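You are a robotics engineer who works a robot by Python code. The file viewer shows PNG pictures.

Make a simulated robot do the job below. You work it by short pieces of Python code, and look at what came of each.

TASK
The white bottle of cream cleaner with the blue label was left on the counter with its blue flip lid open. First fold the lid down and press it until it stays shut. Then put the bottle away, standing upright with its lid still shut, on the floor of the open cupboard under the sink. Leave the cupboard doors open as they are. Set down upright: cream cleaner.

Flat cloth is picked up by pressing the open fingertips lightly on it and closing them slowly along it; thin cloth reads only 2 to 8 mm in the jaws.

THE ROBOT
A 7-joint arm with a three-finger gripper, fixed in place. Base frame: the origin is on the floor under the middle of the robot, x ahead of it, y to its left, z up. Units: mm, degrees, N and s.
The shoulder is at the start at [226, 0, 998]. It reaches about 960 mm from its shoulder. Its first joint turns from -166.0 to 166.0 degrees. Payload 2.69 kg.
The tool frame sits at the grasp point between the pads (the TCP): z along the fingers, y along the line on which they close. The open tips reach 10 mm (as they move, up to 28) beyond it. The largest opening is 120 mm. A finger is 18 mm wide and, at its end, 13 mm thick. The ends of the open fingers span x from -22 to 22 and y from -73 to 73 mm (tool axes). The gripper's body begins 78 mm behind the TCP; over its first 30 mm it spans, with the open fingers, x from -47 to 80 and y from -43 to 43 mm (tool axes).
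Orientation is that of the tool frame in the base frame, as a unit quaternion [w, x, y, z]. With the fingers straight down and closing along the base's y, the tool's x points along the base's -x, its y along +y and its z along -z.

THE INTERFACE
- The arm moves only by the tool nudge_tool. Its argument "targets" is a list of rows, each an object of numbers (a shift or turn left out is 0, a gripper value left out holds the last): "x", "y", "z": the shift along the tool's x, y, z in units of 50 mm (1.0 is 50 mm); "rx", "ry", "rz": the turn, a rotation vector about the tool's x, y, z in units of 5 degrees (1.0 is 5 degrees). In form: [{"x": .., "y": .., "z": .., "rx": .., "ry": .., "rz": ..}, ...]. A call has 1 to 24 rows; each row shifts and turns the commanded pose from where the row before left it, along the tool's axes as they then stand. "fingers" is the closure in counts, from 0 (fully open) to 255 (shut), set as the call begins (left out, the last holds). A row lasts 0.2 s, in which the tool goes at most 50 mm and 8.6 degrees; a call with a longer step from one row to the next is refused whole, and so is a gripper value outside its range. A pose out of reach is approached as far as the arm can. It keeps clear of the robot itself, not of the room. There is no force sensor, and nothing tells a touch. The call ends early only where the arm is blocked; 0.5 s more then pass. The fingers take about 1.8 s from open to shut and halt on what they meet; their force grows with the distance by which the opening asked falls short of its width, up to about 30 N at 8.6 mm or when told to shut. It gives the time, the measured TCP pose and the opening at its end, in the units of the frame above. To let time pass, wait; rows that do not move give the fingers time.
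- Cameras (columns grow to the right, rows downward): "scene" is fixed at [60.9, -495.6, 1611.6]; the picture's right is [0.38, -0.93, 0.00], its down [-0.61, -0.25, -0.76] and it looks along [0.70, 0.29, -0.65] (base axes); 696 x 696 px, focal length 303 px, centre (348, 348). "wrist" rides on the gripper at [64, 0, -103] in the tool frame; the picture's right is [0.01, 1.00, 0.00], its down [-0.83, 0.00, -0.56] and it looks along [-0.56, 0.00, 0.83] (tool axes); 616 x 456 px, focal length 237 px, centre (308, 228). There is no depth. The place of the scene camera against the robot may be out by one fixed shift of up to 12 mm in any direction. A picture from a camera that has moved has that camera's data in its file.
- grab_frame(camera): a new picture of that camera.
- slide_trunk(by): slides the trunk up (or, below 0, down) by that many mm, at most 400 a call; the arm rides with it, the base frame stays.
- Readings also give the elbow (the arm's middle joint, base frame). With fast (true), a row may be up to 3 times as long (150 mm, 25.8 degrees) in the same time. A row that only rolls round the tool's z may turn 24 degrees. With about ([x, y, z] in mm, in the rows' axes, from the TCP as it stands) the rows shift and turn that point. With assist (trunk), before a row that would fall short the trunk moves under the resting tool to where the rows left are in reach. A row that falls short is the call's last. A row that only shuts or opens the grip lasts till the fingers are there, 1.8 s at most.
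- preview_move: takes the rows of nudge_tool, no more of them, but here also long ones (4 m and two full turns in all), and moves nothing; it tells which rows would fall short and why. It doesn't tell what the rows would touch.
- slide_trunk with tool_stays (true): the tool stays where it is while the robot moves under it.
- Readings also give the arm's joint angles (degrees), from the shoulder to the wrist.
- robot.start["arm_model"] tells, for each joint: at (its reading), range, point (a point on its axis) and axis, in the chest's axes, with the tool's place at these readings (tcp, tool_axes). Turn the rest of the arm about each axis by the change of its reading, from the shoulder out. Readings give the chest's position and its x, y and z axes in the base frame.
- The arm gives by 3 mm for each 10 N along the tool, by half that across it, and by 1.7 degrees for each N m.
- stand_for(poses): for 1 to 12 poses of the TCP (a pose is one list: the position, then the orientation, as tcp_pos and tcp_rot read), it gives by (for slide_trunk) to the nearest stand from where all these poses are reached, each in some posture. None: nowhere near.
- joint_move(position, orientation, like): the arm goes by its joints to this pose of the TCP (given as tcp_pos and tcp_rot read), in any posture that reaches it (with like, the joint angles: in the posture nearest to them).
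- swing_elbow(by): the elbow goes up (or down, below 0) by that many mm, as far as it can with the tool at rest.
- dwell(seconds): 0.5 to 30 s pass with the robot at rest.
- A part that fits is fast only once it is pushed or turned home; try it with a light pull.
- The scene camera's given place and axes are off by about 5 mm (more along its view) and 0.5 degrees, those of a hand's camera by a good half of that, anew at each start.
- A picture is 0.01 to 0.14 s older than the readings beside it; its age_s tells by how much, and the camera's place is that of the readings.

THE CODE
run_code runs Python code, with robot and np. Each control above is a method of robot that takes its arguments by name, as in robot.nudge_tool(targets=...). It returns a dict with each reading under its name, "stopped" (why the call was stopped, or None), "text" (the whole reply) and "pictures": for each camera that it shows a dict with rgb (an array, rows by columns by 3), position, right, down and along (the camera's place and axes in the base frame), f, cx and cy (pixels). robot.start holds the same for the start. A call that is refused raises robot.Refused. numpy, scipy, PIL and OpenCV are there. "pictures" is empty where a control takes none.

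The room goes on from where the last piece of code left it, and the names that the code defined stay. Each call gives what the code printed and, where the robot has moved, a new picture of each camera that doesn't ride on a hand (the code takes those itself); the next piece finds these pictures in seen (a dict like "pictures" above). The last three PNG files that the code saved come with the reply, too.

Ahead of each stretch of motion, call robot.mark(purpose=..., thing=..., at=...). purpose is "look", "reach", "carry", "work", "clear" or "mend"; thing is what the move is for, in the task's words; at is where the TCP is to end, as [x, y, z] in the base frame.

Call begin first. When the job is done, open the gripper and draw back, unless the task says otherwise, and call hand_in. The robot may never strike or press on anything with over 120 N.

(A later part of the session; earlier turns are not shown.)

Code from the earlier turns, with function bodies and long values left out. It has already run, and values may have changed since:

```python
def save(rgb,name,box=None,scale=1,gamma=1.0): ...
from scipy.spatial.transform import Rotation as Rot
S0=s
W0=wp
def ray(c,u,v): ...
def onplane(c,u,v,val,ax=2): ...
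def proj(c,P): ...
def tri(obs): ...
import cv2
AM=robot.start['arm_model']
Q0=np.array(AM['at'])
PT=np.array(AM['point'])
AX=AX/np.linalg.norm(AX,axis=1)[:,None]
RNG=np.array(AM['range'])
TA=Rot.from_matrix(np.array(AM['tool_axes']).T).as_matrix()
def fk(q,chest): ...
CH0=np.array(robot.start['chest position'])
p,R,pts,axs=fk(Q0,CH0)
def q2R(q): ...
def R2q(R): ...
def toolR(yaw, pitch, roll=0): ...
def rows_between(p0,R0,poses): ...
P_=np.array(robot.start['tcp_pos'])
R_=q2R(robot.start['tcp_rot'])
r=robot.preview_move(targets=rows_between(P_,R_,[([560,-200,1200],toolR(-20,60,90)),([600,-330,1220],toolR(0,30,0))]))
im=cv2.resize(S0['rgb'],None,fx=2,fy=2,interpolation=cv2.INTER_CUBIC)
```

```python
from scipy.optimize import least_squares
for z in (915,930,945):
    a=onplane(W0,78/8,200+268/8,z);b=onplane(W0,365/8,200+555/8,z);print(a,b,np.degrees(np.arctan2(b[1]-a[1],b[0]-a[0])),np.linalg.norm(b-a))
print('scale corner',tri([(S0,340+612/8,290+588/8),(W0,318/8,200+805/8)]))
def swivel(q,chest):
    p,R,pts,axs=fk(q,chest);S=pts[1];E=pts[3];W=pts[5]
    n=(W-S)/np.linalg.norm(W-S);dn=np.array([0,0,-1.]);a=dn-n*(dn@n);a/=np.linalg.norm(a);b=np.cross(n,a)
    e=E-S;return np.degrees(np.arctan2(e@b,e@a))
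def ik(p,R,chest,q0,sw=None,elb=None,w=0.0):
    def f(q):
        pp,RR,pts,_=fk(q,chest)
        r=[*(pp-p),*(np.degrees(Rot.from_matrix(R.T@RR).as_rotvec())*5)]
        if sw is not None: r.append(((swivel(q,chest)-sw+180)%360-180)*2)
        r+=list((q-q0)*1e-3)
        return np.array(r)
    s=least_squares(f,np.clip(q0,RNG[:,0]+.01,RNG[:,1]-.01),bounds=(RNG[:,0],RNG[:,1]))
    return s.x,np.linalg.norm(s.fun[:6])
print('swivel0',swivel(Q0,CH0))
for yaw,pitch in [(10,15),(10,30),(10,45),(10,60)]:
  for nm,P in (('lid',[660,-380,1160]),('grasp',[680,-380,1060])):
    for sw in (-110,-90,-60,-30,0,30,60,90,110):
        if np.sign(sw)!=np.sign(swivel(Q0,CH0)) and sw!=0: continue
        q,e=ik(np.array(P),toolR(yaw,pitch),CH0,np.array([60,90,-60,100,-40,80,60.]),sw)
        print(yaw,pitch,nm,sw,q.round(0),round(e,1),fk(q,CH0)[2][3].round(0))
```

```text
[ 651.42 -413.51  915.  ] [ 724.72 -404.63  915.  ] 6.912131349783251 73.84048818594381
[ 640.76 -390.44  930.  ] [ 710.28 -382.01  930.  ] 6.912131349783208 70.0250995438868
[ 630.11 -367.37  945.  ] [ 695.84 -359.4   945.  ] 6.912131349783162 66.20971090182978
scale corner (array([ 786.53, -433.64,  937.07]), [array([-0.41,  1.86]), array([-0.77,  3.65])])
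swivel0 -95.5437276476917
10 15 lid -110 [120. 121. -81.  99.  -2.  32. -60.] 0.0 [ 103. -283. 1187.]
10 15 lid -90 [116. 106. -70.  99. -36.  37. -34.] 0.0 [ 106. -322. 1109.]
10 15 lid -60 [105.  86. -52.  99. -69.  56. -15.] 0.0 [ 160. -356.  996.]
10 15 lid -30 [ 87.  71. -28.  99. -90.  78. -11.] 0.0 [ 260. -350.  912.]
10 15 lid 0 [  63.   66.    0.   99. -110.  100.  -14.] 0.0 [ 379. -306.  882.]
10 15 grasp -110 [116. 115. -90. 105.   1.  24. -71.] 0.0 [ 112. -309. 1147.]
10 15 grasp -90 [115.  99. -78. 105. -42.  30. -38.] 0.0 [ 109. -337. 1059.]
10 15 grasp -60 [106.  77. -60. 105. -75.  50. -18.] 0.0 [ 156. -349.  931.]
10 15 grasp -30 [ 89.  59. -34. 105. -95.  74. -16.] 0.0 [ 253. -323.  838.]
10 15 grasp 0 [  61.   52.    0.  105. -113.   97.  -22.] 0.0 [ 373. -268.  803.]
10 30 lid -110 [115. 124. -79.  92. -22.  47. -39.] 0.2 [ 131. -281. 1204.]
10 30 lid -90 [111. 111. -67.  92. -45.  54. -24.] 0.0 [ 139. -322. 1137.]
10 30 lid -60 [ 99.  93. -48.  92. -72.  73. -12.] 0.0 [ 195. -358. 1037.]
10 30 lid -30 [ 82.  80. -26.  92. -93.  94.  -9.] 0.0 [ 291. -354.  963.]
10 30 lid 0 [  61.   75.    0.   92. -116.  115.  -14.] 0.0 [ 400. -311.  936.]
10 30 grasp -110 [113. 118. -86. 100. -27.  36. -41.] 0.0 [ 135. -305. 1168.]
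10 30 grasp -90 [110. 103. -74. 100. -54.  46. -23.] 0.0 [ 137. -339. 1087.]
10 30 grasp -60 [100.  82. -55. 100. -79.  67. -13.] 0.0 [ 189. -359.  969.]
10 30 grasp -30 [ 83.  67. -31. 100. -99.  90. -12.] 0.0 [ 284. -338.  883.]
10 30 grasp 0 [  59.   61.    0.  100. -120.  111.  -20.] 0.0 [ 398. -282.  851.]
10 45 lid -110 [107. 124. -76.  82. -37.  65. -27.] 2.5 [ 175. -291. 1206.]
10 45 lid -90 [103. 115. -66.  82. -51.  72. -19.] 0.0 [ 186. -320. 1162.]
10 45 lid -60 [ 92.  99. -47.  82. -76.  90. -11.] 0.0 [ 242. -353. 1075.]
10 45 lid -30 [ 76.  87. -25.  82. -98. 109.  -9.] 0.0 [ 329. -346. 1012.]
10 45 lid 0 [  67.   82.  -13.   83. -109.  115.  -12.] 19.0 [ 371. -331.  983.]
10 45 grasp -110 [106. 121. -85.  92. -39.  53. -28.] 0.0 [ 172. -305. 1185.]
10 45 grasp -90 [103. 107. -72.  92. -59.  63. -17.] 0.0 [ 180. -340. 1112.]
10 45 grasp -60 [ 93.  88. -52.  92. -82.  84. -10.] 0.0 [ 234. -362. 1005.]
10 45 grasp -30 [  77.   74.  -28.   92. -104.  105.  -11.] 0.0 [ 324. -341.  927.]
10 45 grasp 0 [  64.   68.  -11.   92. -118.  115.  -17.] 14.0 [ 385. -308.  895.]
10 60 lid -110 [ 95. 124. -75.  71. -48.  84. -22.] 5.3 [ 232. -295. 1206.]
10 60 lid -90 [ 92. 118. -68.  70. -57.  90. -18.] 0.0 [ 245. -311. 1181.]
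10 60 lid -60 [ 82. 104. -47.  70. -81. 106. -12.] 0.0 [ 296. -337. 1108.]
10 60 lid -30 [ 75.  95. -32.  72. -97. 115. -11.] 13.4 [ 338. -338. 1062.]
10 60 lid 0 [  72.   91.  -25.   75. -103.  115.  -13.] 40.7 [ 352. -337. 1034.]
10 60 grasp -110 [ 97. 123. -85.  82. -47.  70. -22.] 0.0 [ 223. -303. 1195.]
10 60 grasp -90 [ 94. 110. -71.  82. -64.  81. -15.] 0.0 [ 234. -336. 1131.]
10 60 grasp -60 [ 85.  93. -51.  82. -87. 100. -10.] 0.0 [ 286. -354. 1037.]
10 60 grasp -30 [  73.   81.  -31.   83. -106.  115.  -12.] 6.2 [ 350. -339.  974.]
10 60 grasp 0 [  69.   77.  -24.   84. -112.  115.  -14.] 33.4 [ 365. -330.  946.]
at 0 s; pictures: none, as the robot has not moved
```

```python
from scipy.interpolate import CubicSpline, PchipInterpolator
BOX={'counter':([585,-2000,885],[1250,470,935]),'apron':([610,-2000,740],[1250,450,900]),'doorR':([255,-325,120],[640,-298,748]),'doorL':([255,398,120],[640,425,748]),
     'rightcab':([610,-2000,0],[1250,-300,900]),'leftwall':([630,400,0],[1250,460,900]),'cfloor':([640,-300,0],[1250,410,192])}
def dbox(P,b):
    lo,hi=np.array(b[0]),np.array(b[1]);return np.linalg.norm(np.maximum(0,np.maximum(lo-P,P-hi)),axis=-1)
def clear(q,chest,bottle=None):
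    p,R,pts,axs=fk(q,chest);S,E,W=pts[1],pts[3],pts[5]
    t=np.linspace(0,1,8)[:,None]
    parts={'upper':(S+t*(E-S),55),'elbow':(E[None],80),'fore':(E+t*(W-E),52),'wrist':(W[None],65),'hand':(W+t*(p-R[:,2]*90-W),55),'cam':((p+R@[64,0,-108])[None],28)}
    if bottle is not None: parts['bottle']=(p+t*np.array([0,0,225-84])+[0,0,42-bottle],42)
    out=[]
    for n,(P,r) in parts.items():
        for bn,b in BOX.items(): out.append((round(float(dbox(P,b).min()-r)),n,bn))
    return sorted(out)
def jac(q,chest):
    p,R,pts,axs=fk(q,chest)
    return np.vstack([np.cross(axs,p-pts).T/1000,axs.T]),p,R
def follow(q,chest,poses):
    qs=[];q=np.array(q,float)
    for P,Rt in poses:
        for it in range(12):
            J,p,R=jac(q,chest)
            e=np.r_[(P-p)/1000,Rot.from_matrix(Rt@R.T).as_rotvec()]
            if np.linalg.norm(e)<1e-5:break
            q=q+np.degrees(J.T@np.linalg.solve(J@J.T+1e-6*np.eye(6),e))*0.8
        qs.append(q.copy())
    return qs
def spline_path(keys,n):
    # keys: rows x,y,z,yaw,pitch ; even steps along a smooth curve
    K=np.array(keys,float);d=np.linalg.norm(np.diff(K,axis=0)*[1,1,1,4,4],axis=1);s=np.r_[0,np.cumsum(d)]
    f=PchipInterpolator(s,K);return f(np.linspace(0,s[-1],n+1)[1:])
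def to_poses(A): return [(a[:3],toolR(a[3],a[4])) for a in A]
PITCH=22
qL,e=ik(np.array([570,-330,1185.]),toolR(7,PITCH),CH0,np.array([60,90,-60,100,-40,80,0.]),-60);print(qL,e)
for t in np.linspace(0,1,6):
    q=Q0+(qL-Q0)*t;p,R,pts,_=fk(q,CH0);print(p.round(0),R[:,2].round(2),pts[3].round(0),clear(q,CH0)[0])
for sw in (-75,-60,-45):
    qG,e=ik(np.array([680,-400,1060.]),toolR(7,PITCH),CH0,qL,sw)
    A=spline_path([[680,-400,1060,7,PITCH],[660,-385,1100,10,PITCH],[530,-230,1060,30,PITCH],[500,-60,900,45,PITCH],[500,40,650,40,PITCH],[580,80,430,20,PITCH],[720,90,380,8,PITCH],[830,90,365,3,PITCH],[830,90,322,3,PITCH]],24)
    print('sw',sw)
    for a,q in zip(A,follow(qG,CH0,to_poses(A))):
        print(a.round(0),q.round(0),fk(q,CH0)[2][3].round(0),round(swivel(q,CH0)),clear(q,CH0,130)[:2])
```

```text
2.] [ 159.   44. -169.  116. -102.   16.  -76.] [ 20. -86. 713.] -27 [(172, 'bottle', 'apron'), (178, 'cam', 'apron')]
[568.  78. 443.  22.  22.] [ 159.   38. -172.  107.  -96.    8.  -82.] [ 49. -75. 691.] -17 [(136, 'bottle', 'cfloor'), (199, 'cam', 'apron')]
[600.  83. 416.  17.  22.] [ 158.   31. -173.   99.  -88.    2.  -89.] [ 81. -63. 672.] -11 [(100, 'bottle', 'cfloor'), (211, 'cam', 'apron')]
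[651.  87. 397.  13.  22.] [ 158.   23. -174.   91.  -84.   -2.  -93.] [128. -43. 652.] -6 [(75, 'bottle', 'cfloor'), (194, 'hand', 'cfloor')]
[708.  90. 382.   9.  22.] [ 157.   13. -173.   81.  -89.   -5.  -87.] [182. -23. 639.] -4 [(60, 'bottle', 'cfloor'), (170, 'hand', 'cfloor')]
[772.  90. 375.   5.  22.] [ 158.    3. -171.   70.  -97.   -7.  -80.] [244.   1. 636.] -1 [(53, 'bottle', 'cfloor'), (161, 'hand', 'cfloor')]
[827.  90. 368.   3.  22.] [ 162.   -8. -171.   56. -120.   -8.  -58.] [306.  21. 645.] 2 [(46, 'bottle', 'cfloor'), (155, 'hand', 'cfloor')]
[830.  90. 322.   3.  22.] [ 172.  -16. -186.   36. -148.  -18.  -25.] [358.  23. 661.] -3 [(0, 'bottle', 'cfloor'), (109, 'hand', 'cfloor')]
sw -60
[ 656. -382. 1100.   11.   22.] [105.  82. -53. 101. -74.  62. -15.] [ 162. -355.  968.] -58 [(35, 'bottle', 'counter'), (70, 'bottle', 'apron')]
[ 622. -350. 1096.   15.   22.] [108.  79. -51. 107. -69.  65. -17.] [ 140. -348.  951.] -56 [(31, 'bottle', 'counter'), (66, 'bottle', 'apron')]
[ 581. -309. 1086.   21.   22.] [112.  75. -49. 114. -64.  68. -18.] [ 116. -338.  928.] -53 [(21, 'bottle', 'counter'), (60, 'bottle', 'apron')]
[ 547. -264. 1072.   26.   22.] [116.  71. -48. 121. -60.  71. -19.] [  98. -325.  905.] -50 [(21, 'bottle', 'counter'), (64, 'bottle', 'apron')]
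[ 528. -223. 1057.   31.   22.] [118.  68. -48. 127. -58.  72. -19.] [  90. -316.  884.] -49 [(24, 'bottle', 'counter'), (65, 'bottle', 'apron')]
[ 517. -181. 1031.   35.   22.] [119.  64. -51. 134. -57.  72. -20.] [  88. -304.  859.] -48 [(26, 'bottle', 'counter'), (60, 'bottle', 'apron')]
[ 509. -138.  994.   40.   22.] [121.  58. -56. 140. -59.  73. -21.] [  87. -286.  824.] -47 [(34, 'bottle', 'counter'), (60, 'bottle', 'apron')]
[503. -98. 951.  43.  22.] [125.  51. -64. 146. -63.  74. -24.] [  87. -257.  784.] -45 [(40, 'bottle', 'counter'), (65, 'bottle', 'apron')]
[500. -64. 906.  45.  22.] [131.  44. -75. 151. -70.  76. -26.] [  85. -216.  743.] -42 [(43, 'bottle', 'counter'), (68, 'bottle', 'apron')]
[500. -37. 861.  45.  22.] [143.  37. -93. 154. -80.  79. -31.] [  77. -159.  708.] -38 [(43, 'bottle', 'counter'), (68, 'bottle', 'apron')]
[500. -13. 809.  44.  22.] [ 159.   37. -117.  155.  -89.   76.  -40.] [  45. -104.  702.] -37 [(46, 'bottle', 'counter'), (68, 'bottle', 'apron')]
[500.   8. 755.  43.  22.] [ 167.   44. -135.  153.  -97.   68.  -49.] [  6. -78. 721.] -40 [(68, 'bottle', 'apron'), (73, 'bottle', 'counter')]
[500.  26. 700.  42.  22.] [ 170.   48. -148.  148. -102.   59.  -58.] [-17. -62. 736.] -41 [(68, 'bottle', 'apron'), (115, 'bottle', 'counter')]
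[500.  40. 648.  40.  22.] [ 172.   50. -156.  142. -104.   52.  -65.] [-26. -52. 743.] -39 [(75, 'bottle', 'apron'), (128, 'hand', 'apron')]
[506.  52. 594.  37.  22.] [ 173.   50. -163.  135. -105.   45.  -72.] [-24. -41. 738.] -35 [(98, 'bottle', 'apron'), (143, 'cam', 'apron')]
[521.  62. 537.  32.  22.] [ 175.   47. -169.  125. -105.   36.  -77.] [-10. -28. 724.] -25 [(133, 'bottle', 'apron'), (157, 'cam', 'apron')]
[543.  71. 484.  27.  22.] [ 177.   42. -175.  116. -103.   28.  -83.] [ 12. -15. 706.] -13 [(172, 'bottle', 'apron'), (178, 'cam', 'apron')]
[568.  78. 443.  22.  22.] [ 179.   37. -179.  107.  -99.   21.  -88.] [ 40.  -4. 687.] -2 [(136, 'bottle', 'cfloor'), (199, 'cam', 'apron')]
[600.  83. 416.  17.  22.] [ 181.   31. -183.   99.  -96.   14.  -92.] [ 71.   4. 671.] 5 [(100, 'bottle', 'cfloor'), (211, 'cam', 'apron')]
[651.  87. 397.  13.  22.] [ 182.   23. -187.   91.  -95.    7.  -91.] [119.   9. 652.] 7 [(75, 'bottle', 'cfloor'), (194, 'hand', 'cfloor')]
[708.  90. 382.   9.  22.] [ 173.   13. -184.   81.  -94.   -2.  -86.] [178.  -3. 639.] 2 [(60, 'bottle', 'cfloor'), (170, 'hand', 'cfloor')]
[772.  90. 375.   5.  22.] [ 178.    3. -190.   70. -100.   -6.  -78.] [243.   6. 636.] 1 [(53, 'bottle', 'cfloor'), (161, 'hand', 'cfloor')]
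[827.  90. 368.   3.  22.] [ 177.   -8. -191.   56. -110.  -10.  -64.] [308.  11. 645.] -2 [(46, 'bottle', 'cfloor'), (155, 'hand', 'cfloor')]
[830.  90. 322.   3.  22.] [ 179.  -17. -200.   36. -136.  -20.  -30.] [361.  14. 662.] -10 [(0, 'bottle', 'cfloor'), (109, 'hand', 'cfloor')]
sw -45
[ 656. -382. 1100.   11.   22.] [ 97.  74. -42. 101. -84.  73. -13.] [ 207. -353.  922.] -44 [(35, 'bottle', 'counter'), (70, 'bottle', 'apron')]
[ 622. -350. 1096.   15.   22.] [100.  71. -40. 107. -79.  76. -14.] [ 188. -348.  906.] -42 [(31, 'bottle', 'counter'), (66, 'bottle', 'apron')]
[ 581. -309. 1086.   21.   22.] [103.  67. -39. 114. -73.  79. -14.] [ 167. -338.  883.] -39 [(21, 'bottle', 'counter'), (60, 'bottle', 'apron')]
[ 547. -264. 1072.   26.   22.] [106.  63. -38. 121. -68.  82. -14.] [ 152. -327.  860.] -37 [(21, 'bottle', 'counter'), (64, 'bottle', 'apron')]
[ 528. -223. 1057.   31.   22.] [108.  60. -38. 127. -65.  83. -13.] [ 147. -316.  840.] -35 [(24, 'bottle', 'counter'), (62, 'elbow', 'doorR')]
[ 517. -181. 1031.   35.   22.] [109.  55. -40. 134. -64.  83. -14.] [ 148. -301.  812.] -34 [(26, 'bottle', 'counter'), (45, 'elbow', 'doorR')]
[ 509. -138.  994.   40.   22.] [110.  48. -44. 140. -65.  85. -15.] [ 150. -275.  775.] -32 [(31, 'elbow', 'doorR'), (34, 'bottle', 'counter')]
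[503. -98. 951.  43.  22.] [113.  39. -51. 146. -69.  88. -17.] [ 156. -234.  730.] -29 [(38, 'elbow', 'doorR'), (40, 'bottle', 'counter')]
[500. -64. 906.  45.  22.] [119.  27. -61. 151. -76.  94. -21.] [ 168. -169.  683.] -23 [(43, 'bottle', 'counter'), (68, 'bottle', 'apron')]
[500. -37. 861.  45.  22.] [133.   3. -75. 154. -88. 112. -27.] [232. -44. 638.] -3 [(43, 'bottle', 'counter'), (68, 'bottle', 'apron')]
[500. -13. 809.  44.  22.] [ 129.  -36.  -62.  155. -114.  146.  -54.] [376. 134. 697.] 36 [(46, 'bottle', 'counter'), (68, 'bottle', 'apron')]
[500.   8. 755.  43.  22.] [ 112.  -42.  -43.  153. -125.  138.  -75.] [329. 196. 712.] 37 [(68, 'bottle', 'apron'), (73, 'bottle', 'counter')]
[500.  26. 700.  42.  22.] [ 103.  -48.  -32.  148. -131.  130.  -90.] [299. 237. 734.] 40 [(68, 'bottle', 'apron'), (81, 'elbow', 'doorL')]
[500.  40. 648.  40.  22.] [  99.  -52.  -25.  142. -134.  122. -101.] [281. 258. 750.] 44 [(60, 'elbow', 'doorL'), (75, 'bottle', 'apron')]
[506.  52. 594.  37.  22.] [  97.  -54.  -21.  135. -135.  114. -109.] [274. 269. 760.] 50 [(50, 'elbow', 'doorL'), (75, 'upper', 'doorL')]
[521.  62. 537.  32.  22.] [  98.  -55.  -20.  125. -136.  104. -116.] [277. 273. 766.] 62 [(46, 'elbow', 'doorL'), (71, 'upper', 'doorL')]
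[543.  71. 484.  27.  22.] [ 100.  -55.  -20.  116. -136.   95. -122.] [288. 271. 766.] 76 [(48, 'elbow', 'doorL'), (73, 'upper', 'doorL')]
[568.  78. 443.  22.  22.] [ 104.  -55.  -21.  107. -135.   86. -126.] [302. 265. 764.] 90 [(54, 'elbow', 'doorL'), (79, 'upper', 'doorL')]
[600.  83. 416.  17.  22.] [ 107.  -55.  -23.   99. -134.   79. -129.] [319. 260. 763.] 99 [(59, 'elbow', 'doorL'), (84, 'upper', 'doorL')]
[651.  87. 397.  13.  22.] [ 112.  -55.  -27.   91. -134.   70. -132.] [343. 250. 763.] 104 [(69, 'elbow', 'doorL'), (75, 'bottle', 'cfloor')]
[708.  90. 382.   9.  22.] [ 118.  -54.  -33.   81. -133.   61. -136.] [371. 233. 762.] 107 [(60, 'bottle', 'cfloor'), (85, 'elbow', 'doorL')]
[772.  90. 375.   5.  22.] [ 126.  -53.  -39.   70. -132.   52. -140.] [402. 208. 760.] 109 [(53, 'bottle', 'cfloor'), (110, 'elbow', 'doorL')]
[827.  90. 368.   3.  22.] [ 134.  -52.  -44.   56. -130.   44. -147.] [430. 175. 755.] 111 [(46, 'bottle', 'cfloor'), (95, 'fore', 'apron')]
[830.  90. 322.   3.  22.] [ 145.  -44.  -47.   36. -122.   41. -161.] [431. 112. 722.] 115 [(0, 'bottle', 'cfloor'), (100, 'elbow', 'apron')]
at 0 s; pictures: none, as the robot has not moved
```

```python
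BOX['legR']=([80,-180,0],[155,-105,1000]);BOX['legL']=([70,110,0],[150,195,1000])
def clear(q,chest,bottle=None):
    p,R,pts,axs=fk(q,chest);S,E,W=pts[1],pts[3],pts[5]
    t=np.linspace(0,1,8)[:,None]
    parts={'upper':(S+t*(E-S),50),'elbow':(E[None],70),'fore':(E+t*(W-E),50),'wrist':(W[None],60),'hand':(W+t*(p-R[:,2]*90-W),55),'cam':((p+R@[64,0,-108])[None],28)}
    if bottle is not None: parts['bottle']=(p+t*np.array([0,0,225-84])+[0,0,42-bottle],42)
    out=[]
    for n,(P,r) in parts.items():
        for bn,b in BOX.items(): out.append((round(float(dbox(P,b).min()-r)),n,bn))
    return sorted(out)
def approach(Pend,Rend,n,k=1.0,bulge=(0,0,0)):
    rv=Rot.from_matrix(R_.T@Rend).as_rotvec();out=[]
    for t in np.linspace(0,1,n+1)[1:]:
        out.append((P_+(np.array(Pend)-P_)*t+np.array(bulge)*4*t*(1-t),R_@Rot.from_rotvec(rv*t**k).as_matrix()))
    return out
def jpath(qa,qb,n,ch):
    return [fk(qa+(qb-qa)*t,ch)[:2] for t in np.linspace(0,1,n+1)[1:]]
Pend=[570,-330,1185.];Rend=toolR(7,PITCH)
print(np.degrees(np.linalg.norm(Rot.from_matrix(R_.T@Rend).as_rotvec())))
for nm,ps in (('slerp',approach(Pend,Rend,24)),('slerp bulge',approach(Pend,Rend,24,1,(60,30,-30))),('joint',jpath(Q0,qL,24,CH0))):
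    qs=follow(Q0,CH0,ps)
    print(nm,robot.preview_move(targets=rows_between(P_,R_,ps))['text'])
    for (P,R),q in list(zip(ps,qs))[1::3]: print('  ',P.round(0),R[:,2].round(2),q.round(0),round(swivel(q,CH0)))
```

```text
174.1978666721468
slerp every row is in reach
   [ 516.    4. 1109.] [ 0.01  0.14 -0.99] [  72.  113.  -45.  114.  -42.  108. -104.] -88
   [ 523.  -42. 1119.] [ 0.07  0.34 -0.94] [ 82. 107. -43. 112. -41. 104. -96.] -78
   [ 531.  -87. 1129.] [ 0.19  0.49 -0.85] [ 90. 102. -43. 110. -40.  99. -87.] -70
   [ 538. -133. 1140.] [ 0.35  0.57 -0.74] [ 98.  98. -43. 109. -40.  92. -77.] -66
   [ 545. -178. 1150.] [ 0.52  0.58 -0.62] [105.  95. -45. 109. -40.  84. -66.] -64
   [ 553. -224. 1161.] [ 0.69  0.51 -0.51] [112.  94. -46. 109. -42.  75. -53.] -64
   [ 560. -269. 1171.] [ 0.82  0.37 -0.43] [118.  95. -49. 110. -45.  65. -38.] -68
   [ 568. -315. 1182.] [ 0.91  0.18 -0.38] [124. 100. -53. 110. -48.  54. -21.] -76
slerp bulge would fall short: row 24 (row 24: the arm would meet the robot's body; short by 11.0 mm and 4.0 degrees; another posture of the arm reaches the last pose; with assist the robot looks for a place from which the rows are in reach)
   [ 534.   13. 1099.] [ 0.01  0.14 -0.99] [  69.  114.  -48.  113.  -44.  107. -104.] -89
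   [ 563.  -22. 1099.] [ 0.07  0.34 -0.94] [ 77. 108. -49. 111. -45. 100. -96.] -82
   [ 584.  -61. 1103.] [ 0.19  0.49 -0.85] [ 84. 103. -50. 110. -45.  93. -87.] -77
   [ 598. -103. 1110.] [ 0.35  0.57 -0.74] [ 91.  99. -50. 110. -45.  85. -76.] -72
   [ 604. -149. 1121.] [ 0.52  0.58 -0.62] [ 99.  96. -51. 110. -46.  77. -65.] -70
   [ 602. -199. 1136.] [ 0.69  0.51 -0.51] [107.  94. -51. 111. -47.  68. -51.] -70
   [ 593. -253. 1154.] [ 0.82  0.37 -0.43] [115.  96. -52. 112. -48.  60. -36.] -72
   [ 577. -310. 1177.] [ 0.91  0.18 -0.38] [123. 100. -54. 111. -49.  53. -19.] -77
joint every row is in reach
   [ 528.   21. 1101.] [ 0.04  0.09 -0.99] [  70.  116.  -47.  115.  -45.  106. -101.] -93
   [ 553.   -5. 1104.] [ 0.14  0.21 -0.97] [ 77. 114. -47. 114. -46.  99. -89.] -90
   [ 577.  -39. 1110.] [ 0.26  0.3  -0.92] [ 85. 112. -48. 114. -48.  92. -77.] -87
   [ 595.  -80. 1120.] [ 0.39  0.36 -0.85] [ 92. 109. -48. 113. -49.  85. -65.] -84
   [ 607. -129. 1133.] [ 0.54  0.37 -0.76] [100. 107. -49. 112. -51.  78. -52.] -82
   [ 610. -185. 1147.] [ 0.68  0.34 -0.66] [107. 105. -50. 112. -52.  70. -40.] -79
   [ 601. -246. 1163.] [ 0.8   0.26 -0.54] [114. 102. -51. 111. -53.  63. -27.] -77
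   [ 580. -309. 1180.] [ 0.9   0.16 -0.42] [121. 100. -52. 111. -53.  56. -15.] -75
at 0 s; pictures: scene
```

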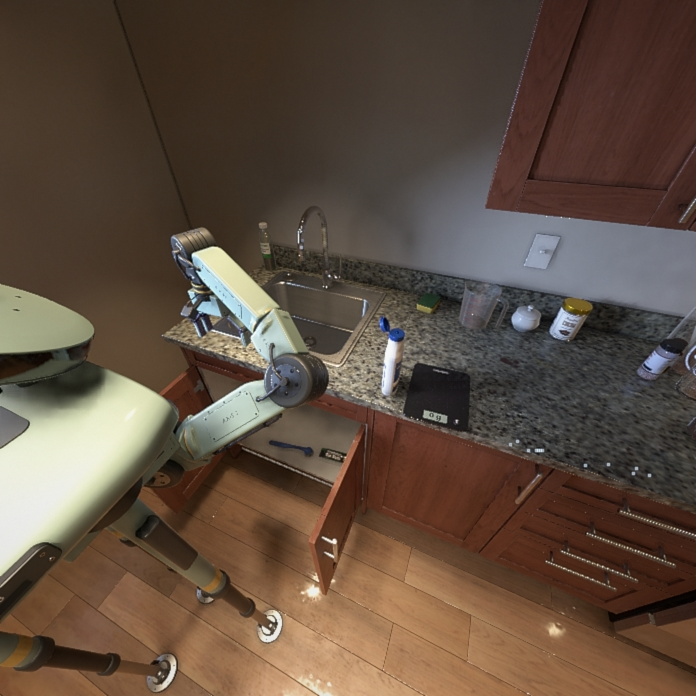

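```python
Rw=toolR(7,PITCH)
qP,e=ik(np.array([645,-300,1180.]),Rw,CH0,qL,-65);print(qP)
base=jpath(Q0,qP,12,CH0)
for nm,extra in (('fold',[([655,-400,1170],Rw)]),('high',[([655,-400,1200],Rw)]),('higher',[([655,-400,1230],Rw)]),('back',[([655,-400,1170],Rw),([600,-405,1180],Rw),([590,-405,1080],Rw),([680,-395,1060],Rw)])):
    ps=base+[(np.array(a,float),b) for a,b in extra]
    print(nm,robot.preview_move(targets=rows_between(P_,R_,ps))['text'])
    qs=follow(Q0,CH0,ps);print(qs[11].round(0),qs[-1].round(0),swivel(qs[-1],CH0))
CAMP=R_.T@(np.array(W0['position'])-P_);CAMR=[R_.T@np.array(W0[k]) for k in ('right','down','along')];print(CAMP,CAMR)
def camat(p,R): return dict(position=p+R@CAMP,right=R@CAMR[0],down=R@CAMR[1],along=R@CAMR[2],f=W0['f'],cx=308,cy=228)
for p,R in jpath(Q0,qP,10,CH0):
    c=camat(p,R);print(p.round(0),c['position'].round(0),proj(c,[680,-398,1135]).round(0),proj(c,[680,-398,930]).round(0))
```

```text
[106.24  92.68 -47.88 110.13 -74.97  59.99   4.51]
fold every row is in reach
[116. 105. -57. 110. -60.  46.  -3.] [109. 100. -60.  94. -57.  53. -18.] -75.78796135981959
high every row is in reach
[116. 105. -57. 110. -60.  46.  -3.] [108. 102. -58.  90. -56.  56. -18.] -75.40555974649591
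higher every row is in reach
[116. 105. -57. 110. -60.  46.  -3.] [107. 105. -56.  86. -55.  58. -18.] -74.97225640583247
back every row is in reach
[116. 105. -57. 110. -60.  46.  -3.] [110.  91. -69. 102. -66.  44. -18.] -77.46458183153597
[  65.7   -0.9 -103.6] [array([0., 1., 0.]), array([-0.83,  0.  , -0.56]), array([-0.56,  0.  ,  0.83])]
[ 536.   23. 1101.] [ 466.   30. 1201.] [-90. 512.] [ 70. 312.]
[ 561.    6. 1102.] [ 491.   22. 1201.] [ 44. 561.] [124. 353.]
[ 586.  -15. 1106.] [ 518.    7. 1206.] [163. 584.] [179. 378.]
[ 608.  -42. 1113.] [ 545.  -16. 1214.] [272. 586.] [233. 390.]
[ 628.  -75. 1121.] [ 569.  -48. 1225.] [371. 567.] [281. 389.]
[ 644. -112. 1131.] [ 588.  -89. 1238.] [455. 526.] [322. 380.]
[ 654. -155. 1142.] [ 599. -137. 1251.] [516. 462.] [353. 363.]
[ 658. -201. 1154.] [ 601. -192. 1263.] [538. 378.] [372. 342.]
[ 655. -250. 1167.] [ 593. -249. 1273.] [512. 294.] [379. 323.]
[ 645. -300. 1180.] [ 574. -308. 1280.] [448. 233.] [378. 310.]
at 0 s; pictures: scene
```

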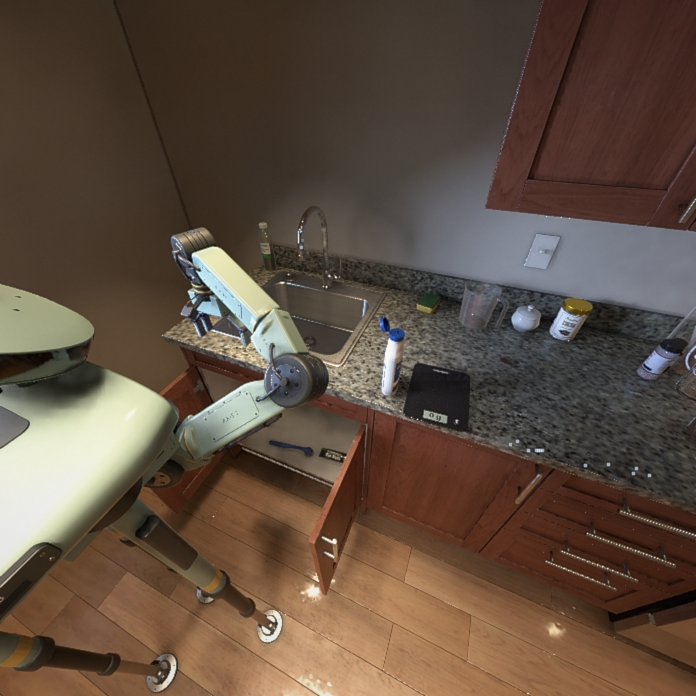

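```python
state=dict(robot.start)
def cur(): return np.array(state['tcp_pos'],float),q2R(state['tcp_rot'])
LOG=[]
CMD=[P_.copy(),R_.copy()]
def go(poses,fingers=None,check=True):
    global state
    rows=rows_between(CMD[0],CMD[1],poses)
    if check:
        t=robot.preview_move(targets=rows)['text']
        if 'every row' not in t: print('PREVIEW',t);return None
    kw={} if fingers is None else dict(fingers=int(fingers))
    q_before=np.array(state['joint angles'])
    r=robot.nudge_tool(targets=rows,**kw);state=r
    CMD[0],CMD[1]=np.array(poses[-1][0],float),poses[-1][1]
    p,R=cur();LOG.append((q_before,poses,np.array(r['joint angles']),np.array(r['chest position'])))
    print('t',r['time'],'stopped',r['stopped'],'tcp',p,'err',p-CMD[0],'rot err',np.degrees(Rot.from_matrix(R@CMD[1].T).as_rotvec()),'grip',r['grip_width'],'\n q',r['joint angles'],'elbow',r['elbow'],'chest',r['chest position'])
    return r
def wrist(): return robot.grab_frame(camera='wrist')['pictures']['wrist']
def scene(): return robot.grab_frame(camera='scene')['pictures']['scene']
rv=Rot.from_matrix(R_.T@Rw).as_rotvec()
Plook=np.array([595,-225,1165.]);Rlook=R_@Rot.from_rotvec(rv*0.93).as_matrix()
c=camat(Plook,Rlook);print(c['position'],proj(c,[680,-398,1135]),proj(c,[680,-398,930]))
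ps=approach(Plook,Rlook,20)
qs=follow(Q0,CH0,ps);print(qs[-1].round(1),min(clear(q,CH0)[0] for q in qs))
robot.mark(purpose='reach',thing='blue flip lid of the cream cleaner',at=[650,-325,1178])
r=go(ps,255)
W1=wrist();save(W1['rgb'],'a.png',None,2,0.9)
```

```text
[ 524.68 -233.39 1265.18] [548.22 229.23] [415.85 303.13]
[123.9 104.  -53.  121.7 -49.6  44.9 -14.2] (-19, 'upper', 'legR')
t 4.5 stopped None tcp [ 593.9 -224.2 1165.1] err [-1.1  0.8  0.1] rot err [-0.04  0.14  0.06] grip 0.2 
 q [118.8, 97.5, -49.2, 121.9, -58.5, 51.5, -7.7] elbow [79.8, -322.5, 1067.1] chest [125.7, 0.0, 996.8]
at 4 s; pictures: scene, a.png
```

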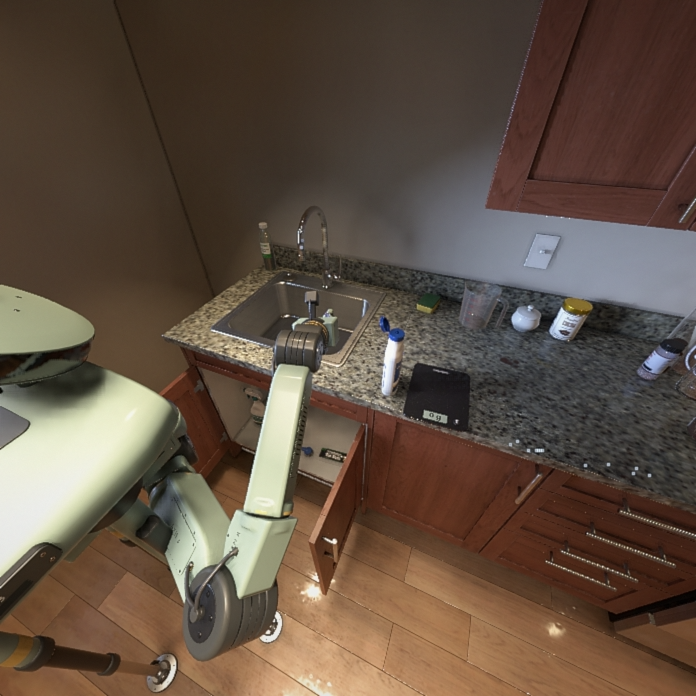

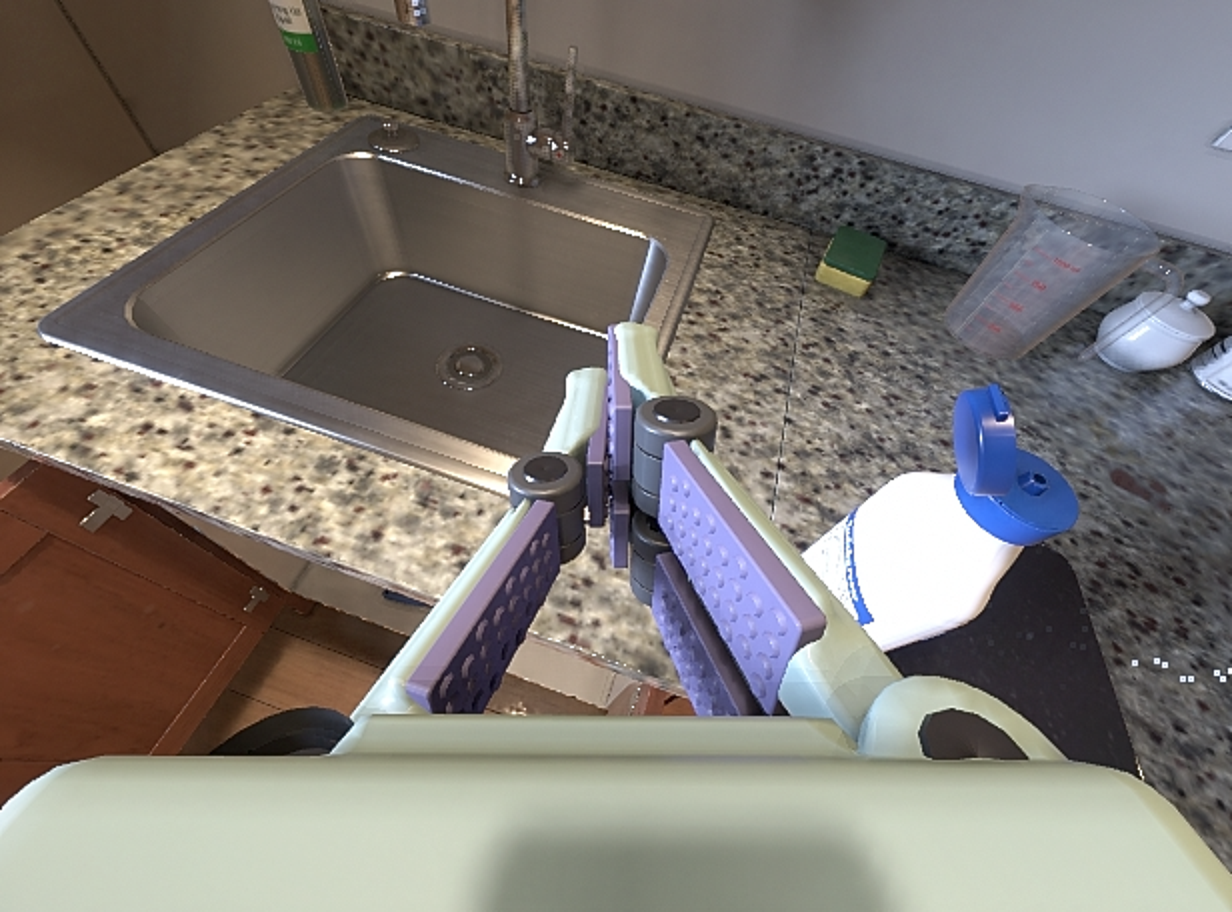

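```python
S1=seen['scene']
def avg(fn,n=6):
    cs=[fn() for i in range(n)];c=dict(cs[0]);c['rgb']=np.mean([k['rgb'].astype(float) for k in cs],0).round().astype(np.uint8);return c
S1=avg(scene);W1=avg(wrist,4)
save(W1['rgb'],'a.png',(460,180,560,290),10,0.9)
save(S1['rgb'],'b.png',(200,260,450,400),5,0.8)
save(W1['rgb'],'c.png',(0,40,460,260),3,0.8)
print(tri([(S1,370+595/22,308+535/22),(W1,1037/2,481/2)]))
```

```text
(array([ 668.18, -379.59, 1132.11]), [array([-0.96,  2.42]), array([ 5.76, -7.4 ])])
at 4 s; pictures: a.png, b.png, c.png
```

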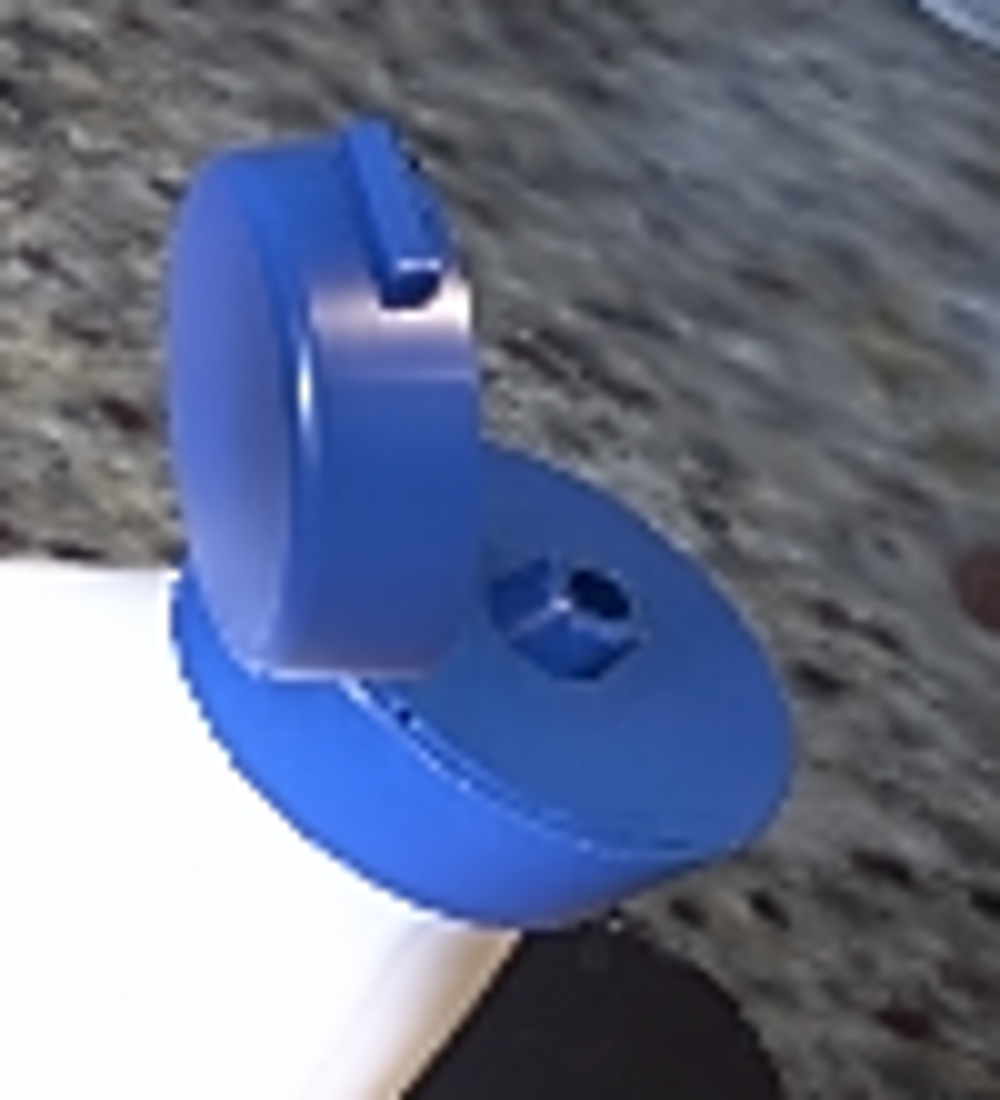

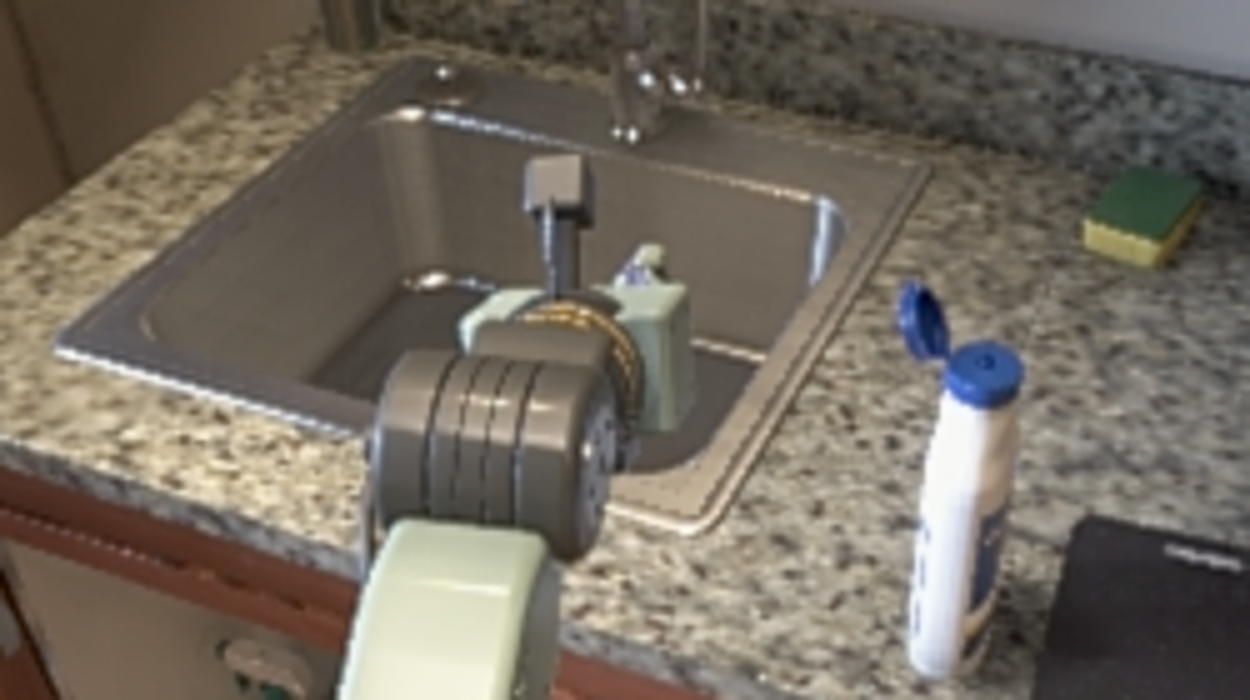

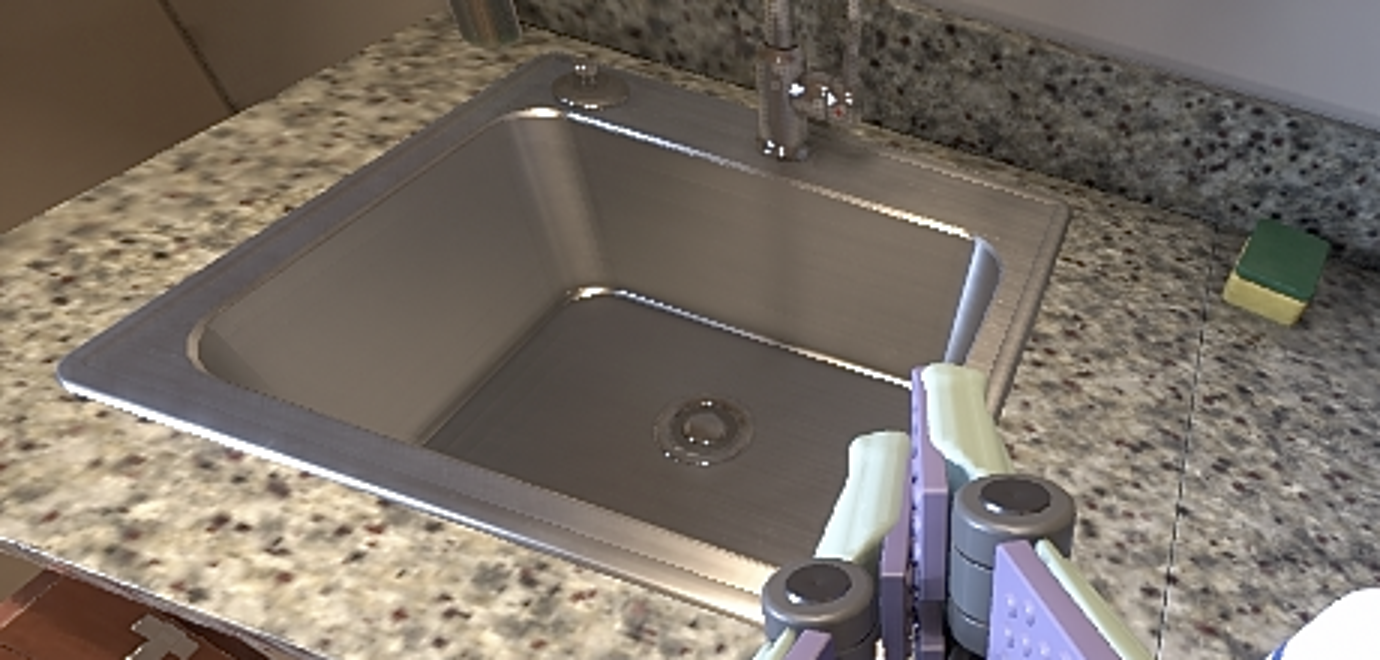

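```python
def ortho(c,z,xr,yr,res=1.0):
    xs=np.arange(xr[0],xr[1],res);ys=np.arange(yr[0],yr[1],res)
    X,Y=np.meshgrid(xs,ys,indexing='ij');P=np.stack([X,Y,np.full_like(X,z,dtype=float)],-1)-np.array(c['position'])
    d=P@np.array(c['along']);u=c['cx']+c['f']*(P@np.array(c['right']))/d-0.5;v=c['cy']+c['f']*(P@np.array(c['down']))/d-0.5
    return cv2.remap(c['rgb'],u.astype(np.float32),v.astype(np.float32),cv2.INTER_CUBIC)
def hp(a):
    g=cv2.cvtColor(a,cv2.COLOR_RGB2GRAY).astype(np.float32);return cv2.GaussianBlur(g,(0,0),1.5)-cv2.GaussianBlur(g,(0,0),8)
def match(c1,c2,z,xr,yr,m=25):
    a=hp(ortho(c1,z,xr,yr));b=hp(ortho(c2,z,(xr[0]-m,xr[1]+m),(yr[0]-m,yr[1]+m)))
    r=cv2.matchTemplate(b,a,cv2.TM_CCOEFF_NORMED);i,j=np.unravel_index(r.argmax(),r.shape)
    def sub(l,c_,r_): return 0.5*(l-r_)/(l-2*c_+r_)
    di=sub(*r[i-1:i+2,j]) if 0<i<2*m else 0;dj=sub(*r[i,j-1:j+2]) if 0<j<2*m else 0
    P=np.array([(xr[0]+xr[1])/2,(yr[0]+yr[1])/2,z]);Q=P+[i+di-m,j+dj-m,0]
    return r.max(),proj(c1,P),proj(c2,Q),Q-P
feats={}
for y in (-90,-30,30,90,150):
    m=match(W0,W1,925,(597,645),(y-30,y+30));print(y,m[0],m[3],tri([(W0,*m[1]),(W1,*m[2])]))
    if m[0]>0.6: feats['g%d'%y]=[('W0',*m[1]),('W1',*m[2])]
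for x,y in ((850,-330),(930,-330),(850,-400),(930,-440),(620,230),(620,320),(760,400),(900,-520)):
    m=match(W1,S1,925,(x-30,x+30),(y-30,y+30),35);print(x,y,m[0],m[3],tri([(W1,*m[1]),(S1,*m[2])]))
    if m[0]>0.6: feats['s%d_%d'%(x,y)]=[('W1',*m[1]),('S',*m[2])]
```

```text
-90 0.9645493 [ 2.63 -6.77  0.  ] (array([626.02, -93.49, 916.97]), [array([ 0.02, -0.01]), array([-0.01, -0.  ])])
-30 0.95320255 [ 2.6  -6.66  0.  ] (array([626.08, -31.82, 916.8 ]), [array([ 0.01, -0.04]), array([-0.01, -0.03])])
30 0.9631155 [ 2.52 -6.74  0.  ] (array([626.2 ,  29.89, 916.43]), [array([-0.01, -0.1 ]), array([-0.01, -0.09])])
90 0.9502223 [ 2.5 -6.8  0. ] (array([626.33,  91.74, 916.09]), [array([-0.03, -0.15]), array([-0.01, -0.13])])
150 0.9683668 [ 2.44 -6.89  0.  ] (array([626.44, 153.69, 915.77]), [array([-0.06, -0.21]), array([-0.02, -0.18])])
850 -330 0.18469147 [23.27 -8.37  0.  ] (array([ 867.64, -335.89,  918.79]), [array([ 2.71, -3.63]), array([-1.3 ,  2.14])])
930 -330 0.451931 [26.12 -1.85  0.  ] (array([ 941.63, -332.52,  925.87]), [array([ 1.89, -3.56]), array([-0.83,  2.09])])
850 -400 0.8045359 [21.55 -3.2   0.  ] (array([ 856.8 , -402.66,  928.17]), [array([ 2.34, -3.22]), array([-1.02,  1.9 ])])
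930 -440 0.8081588 [25.04 -4.88  0.  ] (array([ 942.43, -444.55,  924.82]), [array([ 2.  , -3.42]), array([-0.78,  2.08])])
620 230 0.37921453 [10.64 22.26  0.  ] (array([623.67, 241.85, 925.08]), [array([-4.33, -4.07]), array([0.99, 1.91])])
620 320 0.11511019 [ 3.98 19.76  0.  ] (array([625.2 , 341.9 , 917.18]), [array([-2.78, -2.95]), array([0.53, 1.34])])
760 400 0.6263231 [18.96 27.09  0.  ] (array([768.72, 416.16, 924.48]), [array([-2.48, -4.52]), array([0.37, 2.04])])
900 -520 0.4519561 [23.27 -6.68  0.  ] (array([ 910.83, -525.5 ,  925.33]), [array([ 2.27, -3.31]), array([-0.84,  2.06])])
at 4 s; pictures: none, as the robot has not moved
```

```python
del feats['s760_400']
feats.update({
'corner':[('S',162.25,335.6),('W0',611.5,201.5)],
'brushend':[('S',230+318/8,400+338/8),('W0',200+765/5,100+232/5)],
'brushhead':[('S',230+627/8,400+405/8),('W0',200+503/5,100+263/5)],
'bag1':[('S',230+738/8,400+385/8),('W0',200+440/5,100+315/5)],
'bag2':[('S',230+715/8,400+450/8),('W0',200+432/5,100+257/5)],
'fj':[('S',230+505/8,400+738/8),('W0',200+543/5,100+38/5)],
'hingeT':[('S',140+478/8,310+610/8),('W0',932/2,310/2),('W1',105/2,510/2)],
'hingeB':[('W0',200+1047/5,100+122/5),('W1',257/2,598/2)],
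'drain':[('S',310.6,341.7),('W0',312,282.5),('W1',704/3,40+428/3)],
'sinkFL':[('S',200+55/5,260+350/5),('W1',58/3,40+380/3)],
'sinkBR':[('S',200+930/5,260+168/5),('W1',1072/3,40+208/3)],
'plug':[('S',200+445/5,260+73/5),('W1',587/3,40+68/3)],
'sp1':[('S',200+1153/5,260+268/5),('W1',1292/3,40+326/3)],
'sp2':[('S',200+1085/5,260+216/5),('W1',1235/3,40+272/3)],
'spout':[('S',370+595/22,308+530/22),('W1',460+598/10,180+592/10)],
})
VIEWS={'S':S1,'W0':W0,'W1':W1}
def corr(c,x,kind):
    M=np.array([c['right'],c['down'],c['along']],float).T
    U,_,Vt=np.linalg.svd(M);M=U@Vt
    dp,dr=(x[:3],x[3:6]) if kind=='S' else (x[6:9],x[9:12])
    M2=M@Rot.from_rotvec(np.radians(dr)).as_matrix();o=dict(c)
    o.update(position=np.array(c['position'])+M@dp,right=M2[:,0],down=M2[:,1],along=M2[:,2]);return o
def bundle():
    names=list(feats);X0=np.concatenate([np.zeros(12)]+[tri([(VIEWS[v],u,w) for v,u,w in feats[n]])[0] for n in names]+[[917.]])
    def f(x):
        C={k:corr(c,x,k[0]) for k,c in VIEWS.items()};r=list(x[:12]/np.array([8,8,9,.4,.4,.4,2.5,2.5,3,.25,.25,.25]))
        for i,n in enumerate(names):
            P=x[12+3*i:15+3*i];sg=0.25 if n[0]=='g' else 0.6
            for v,u,w in feats[n]: r+=list((proj(C[v],P)-[u,w])/sg)
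            if n=='fj': r.append(P[2]/1)
            if n[0]=='g' or n[:2] in('s8','s9') or n=='corner': r.append((P[2]-x[-1])/0.5)
        return np.array(r)
    s=least_squares(f,X0,loss='soft_l1');x=s.x
    cov=np.linalg.inv(s.jac.T@s.jac);sd=np.sqrt(np.diag(cov))
    C={k:corr(c,x,k[0]) for k,c in VIEWS.items()}
    print('cal',x[:12],'sd',sd[:12],'counter',x[-1],sd[-1])
    PTS={}
    for i,n in enumerate(names):
        P=x[12+3*i:15+3*i];PTS[n]=P;print(n,P.round(1),sd[12+3*i:15+3*i].round(1),[(proj(C[v],P)-[u,w]).round(1).tolist() for v,u,w in feats[n]])
    return x[:12],C,PTS
CAL,C,PTS=bundle()
```

```text
cal [-1.1   7.67  4.93 -0.35 -0.07  0.07  0.57  0.22 -0.79  0.05 -0.09  0.03] sd [5.89 4.06 6.27 0.18 0.25 0.19 1.62 0.78 2.98 0.09 0.11 0.21] counter 917.344774911467 3.5593124732930566
g-90 [625.6 -93.5 917.5] [2.2 0.3 3.6] [[0.1, 0.1], [0.0, 0.1]]
g-30 [625.6 -31.7 917.4] [2.2 0.7 3.6] [[0.0, 0.0], [0.0, 0.1]]
g30 [625.7  30.  917.3] [2.2 1.3 3.6] [[-0.0, -0.0], [-0.0, -0.0]]
g90 [625.7  91.7 917.3] [2.2 1.8 3.6] [[-0.0, -0.0], [-0.0, -0.1]]
g150 [625.7 153.4 917.3] [2.3 2.4 3.6] [[-0.1, -0.1], [-0.0, -0.1]]
s850_-400 [ 857.6 -403.9  917.3] [4.3 2.7 3.6] [[0.0, -0.0], [-0.0, 0.1]]
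s930_-440 [ 939.6 -444.9  917.3] [5.  3.  3.6] [[0.1, -0.0], [-0.1, 0.0]]
corner [593.  447.7 917.3] [3.  5.4 3.6] [[0.2, 0.1], [0.1, 0.0]]
brushend [718.4 227.5 162.2] [ 5.6  5.5 15.5] [[0.1, -0.1], [0.0, -0.1]]
brushhead [736.    2.1 196.3] [ 4.9  3.1 12.7] [[0.0, -0.0], [0.0, -0.0]]
bag1 [783.8 -53.7 183.4] [ 5.9  3.  13.8] [[0.3, -0.3], [0.1, -0.3]]
bag2 [735.3 -59.1 183.1] [ 4.7  2.9 12.5] [[-0.1, 0.1], [-0.0, 0.1]]
fj [589.   34.8  -0. ] [2.9 3.5 1. ] [[-0.3, 0.1], [-0.2, 0.1]]
hingeT [612.3 409.5 640.3] [3.3 6.7 7.6] [[-0.2, 0.1], [-0.2, -0.1], [-0.0, -0.2]]
hingeB [613.8 414.7 247.6] [ 3.9  9.8 17.8] [[-0.1, -0.2], [-0.0, -0.3]]
drain [932.1  45.9 751.4] [6.3 2.2 6.6] [[-1.2, 0.2], [0.1, 1.1], [0.4, 0.6]]
sinkFL [688.4 312.2 913.7] [4.  8.  5.9] [[0.0, 0.2], [-0.0, -0.1]]
sinkBR [1158.2 -218.5  928.3] [16.2  2.7  8.9] [[-0.0, -0.2], [0.0, 0.1]]
plug [1143.9  243.2  934.9] [39.4 29.4 21.3] [[0.6, -0.5], [-0.3, 0.2]]
sp1 [1088.7 -421.7  922.4] [9.6 3.4 5.9] [[0.0, -0.0], [-0.0, 0.0]]
sp2 [1102.2 -361.5  945.5] [10.6  2.9  6.1] [[-0.0, 0.4], [0.0, -0.2]]
spout [ 665.5 -380.5 1127.3] [3.3 3.3 3.4] [[0.1, -0.2], [-0.0, 0.1]]
at 4 s; pictures: none, as the robot has not moved
```

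```python
Ppre=np.array([636,-293,1178.])
def line(P1,R1,n,ease=False):
    P0,R0=CMD[0].copy(),CMD[1].copy();rv=Rot.from_matrix(R0.T@R1).as_rotvec();out=[]
    for t in np.linspace(0,1,n+1)[1:]:
        if ease: t=1-(1-t)**1.6
        out.append((P0+(np.array(P1,float)-P0)*t,R0@Rot.from_rotvec(rv*t).as_matrix()))
    return out
r=go(line(Ppre,Rw,4,True))
W2=avg(wrist,4);S2=avg(scene);save(W2['rgb'],'a.png',None,2,0.9)
u=proj(W2,PTS['spout']);print(u)
save(W2['rgb'],'b.png',(350,160,480,290),8,0.9)
save(W2['rgb'],'c.png',(245,150,375,310),7,1.2)
```

```text
t 5.7 stopped None tcp [ 636.7 -293.4 1176.4] err [ 0.7 -0.4 -1.6] rot err [ 0.06 -0.11  0.09] grip 0.2 
 q [115.7, 102.3, -55.2, 112.3, -62.6, 47.7, -0.3] elbow [102.5, -328.0, 1097.0] chest [125.8, 0.0, 996.9]
[430.63 239.95]
at 6 s; pictures: scene, a.png, b.png, c.png
```

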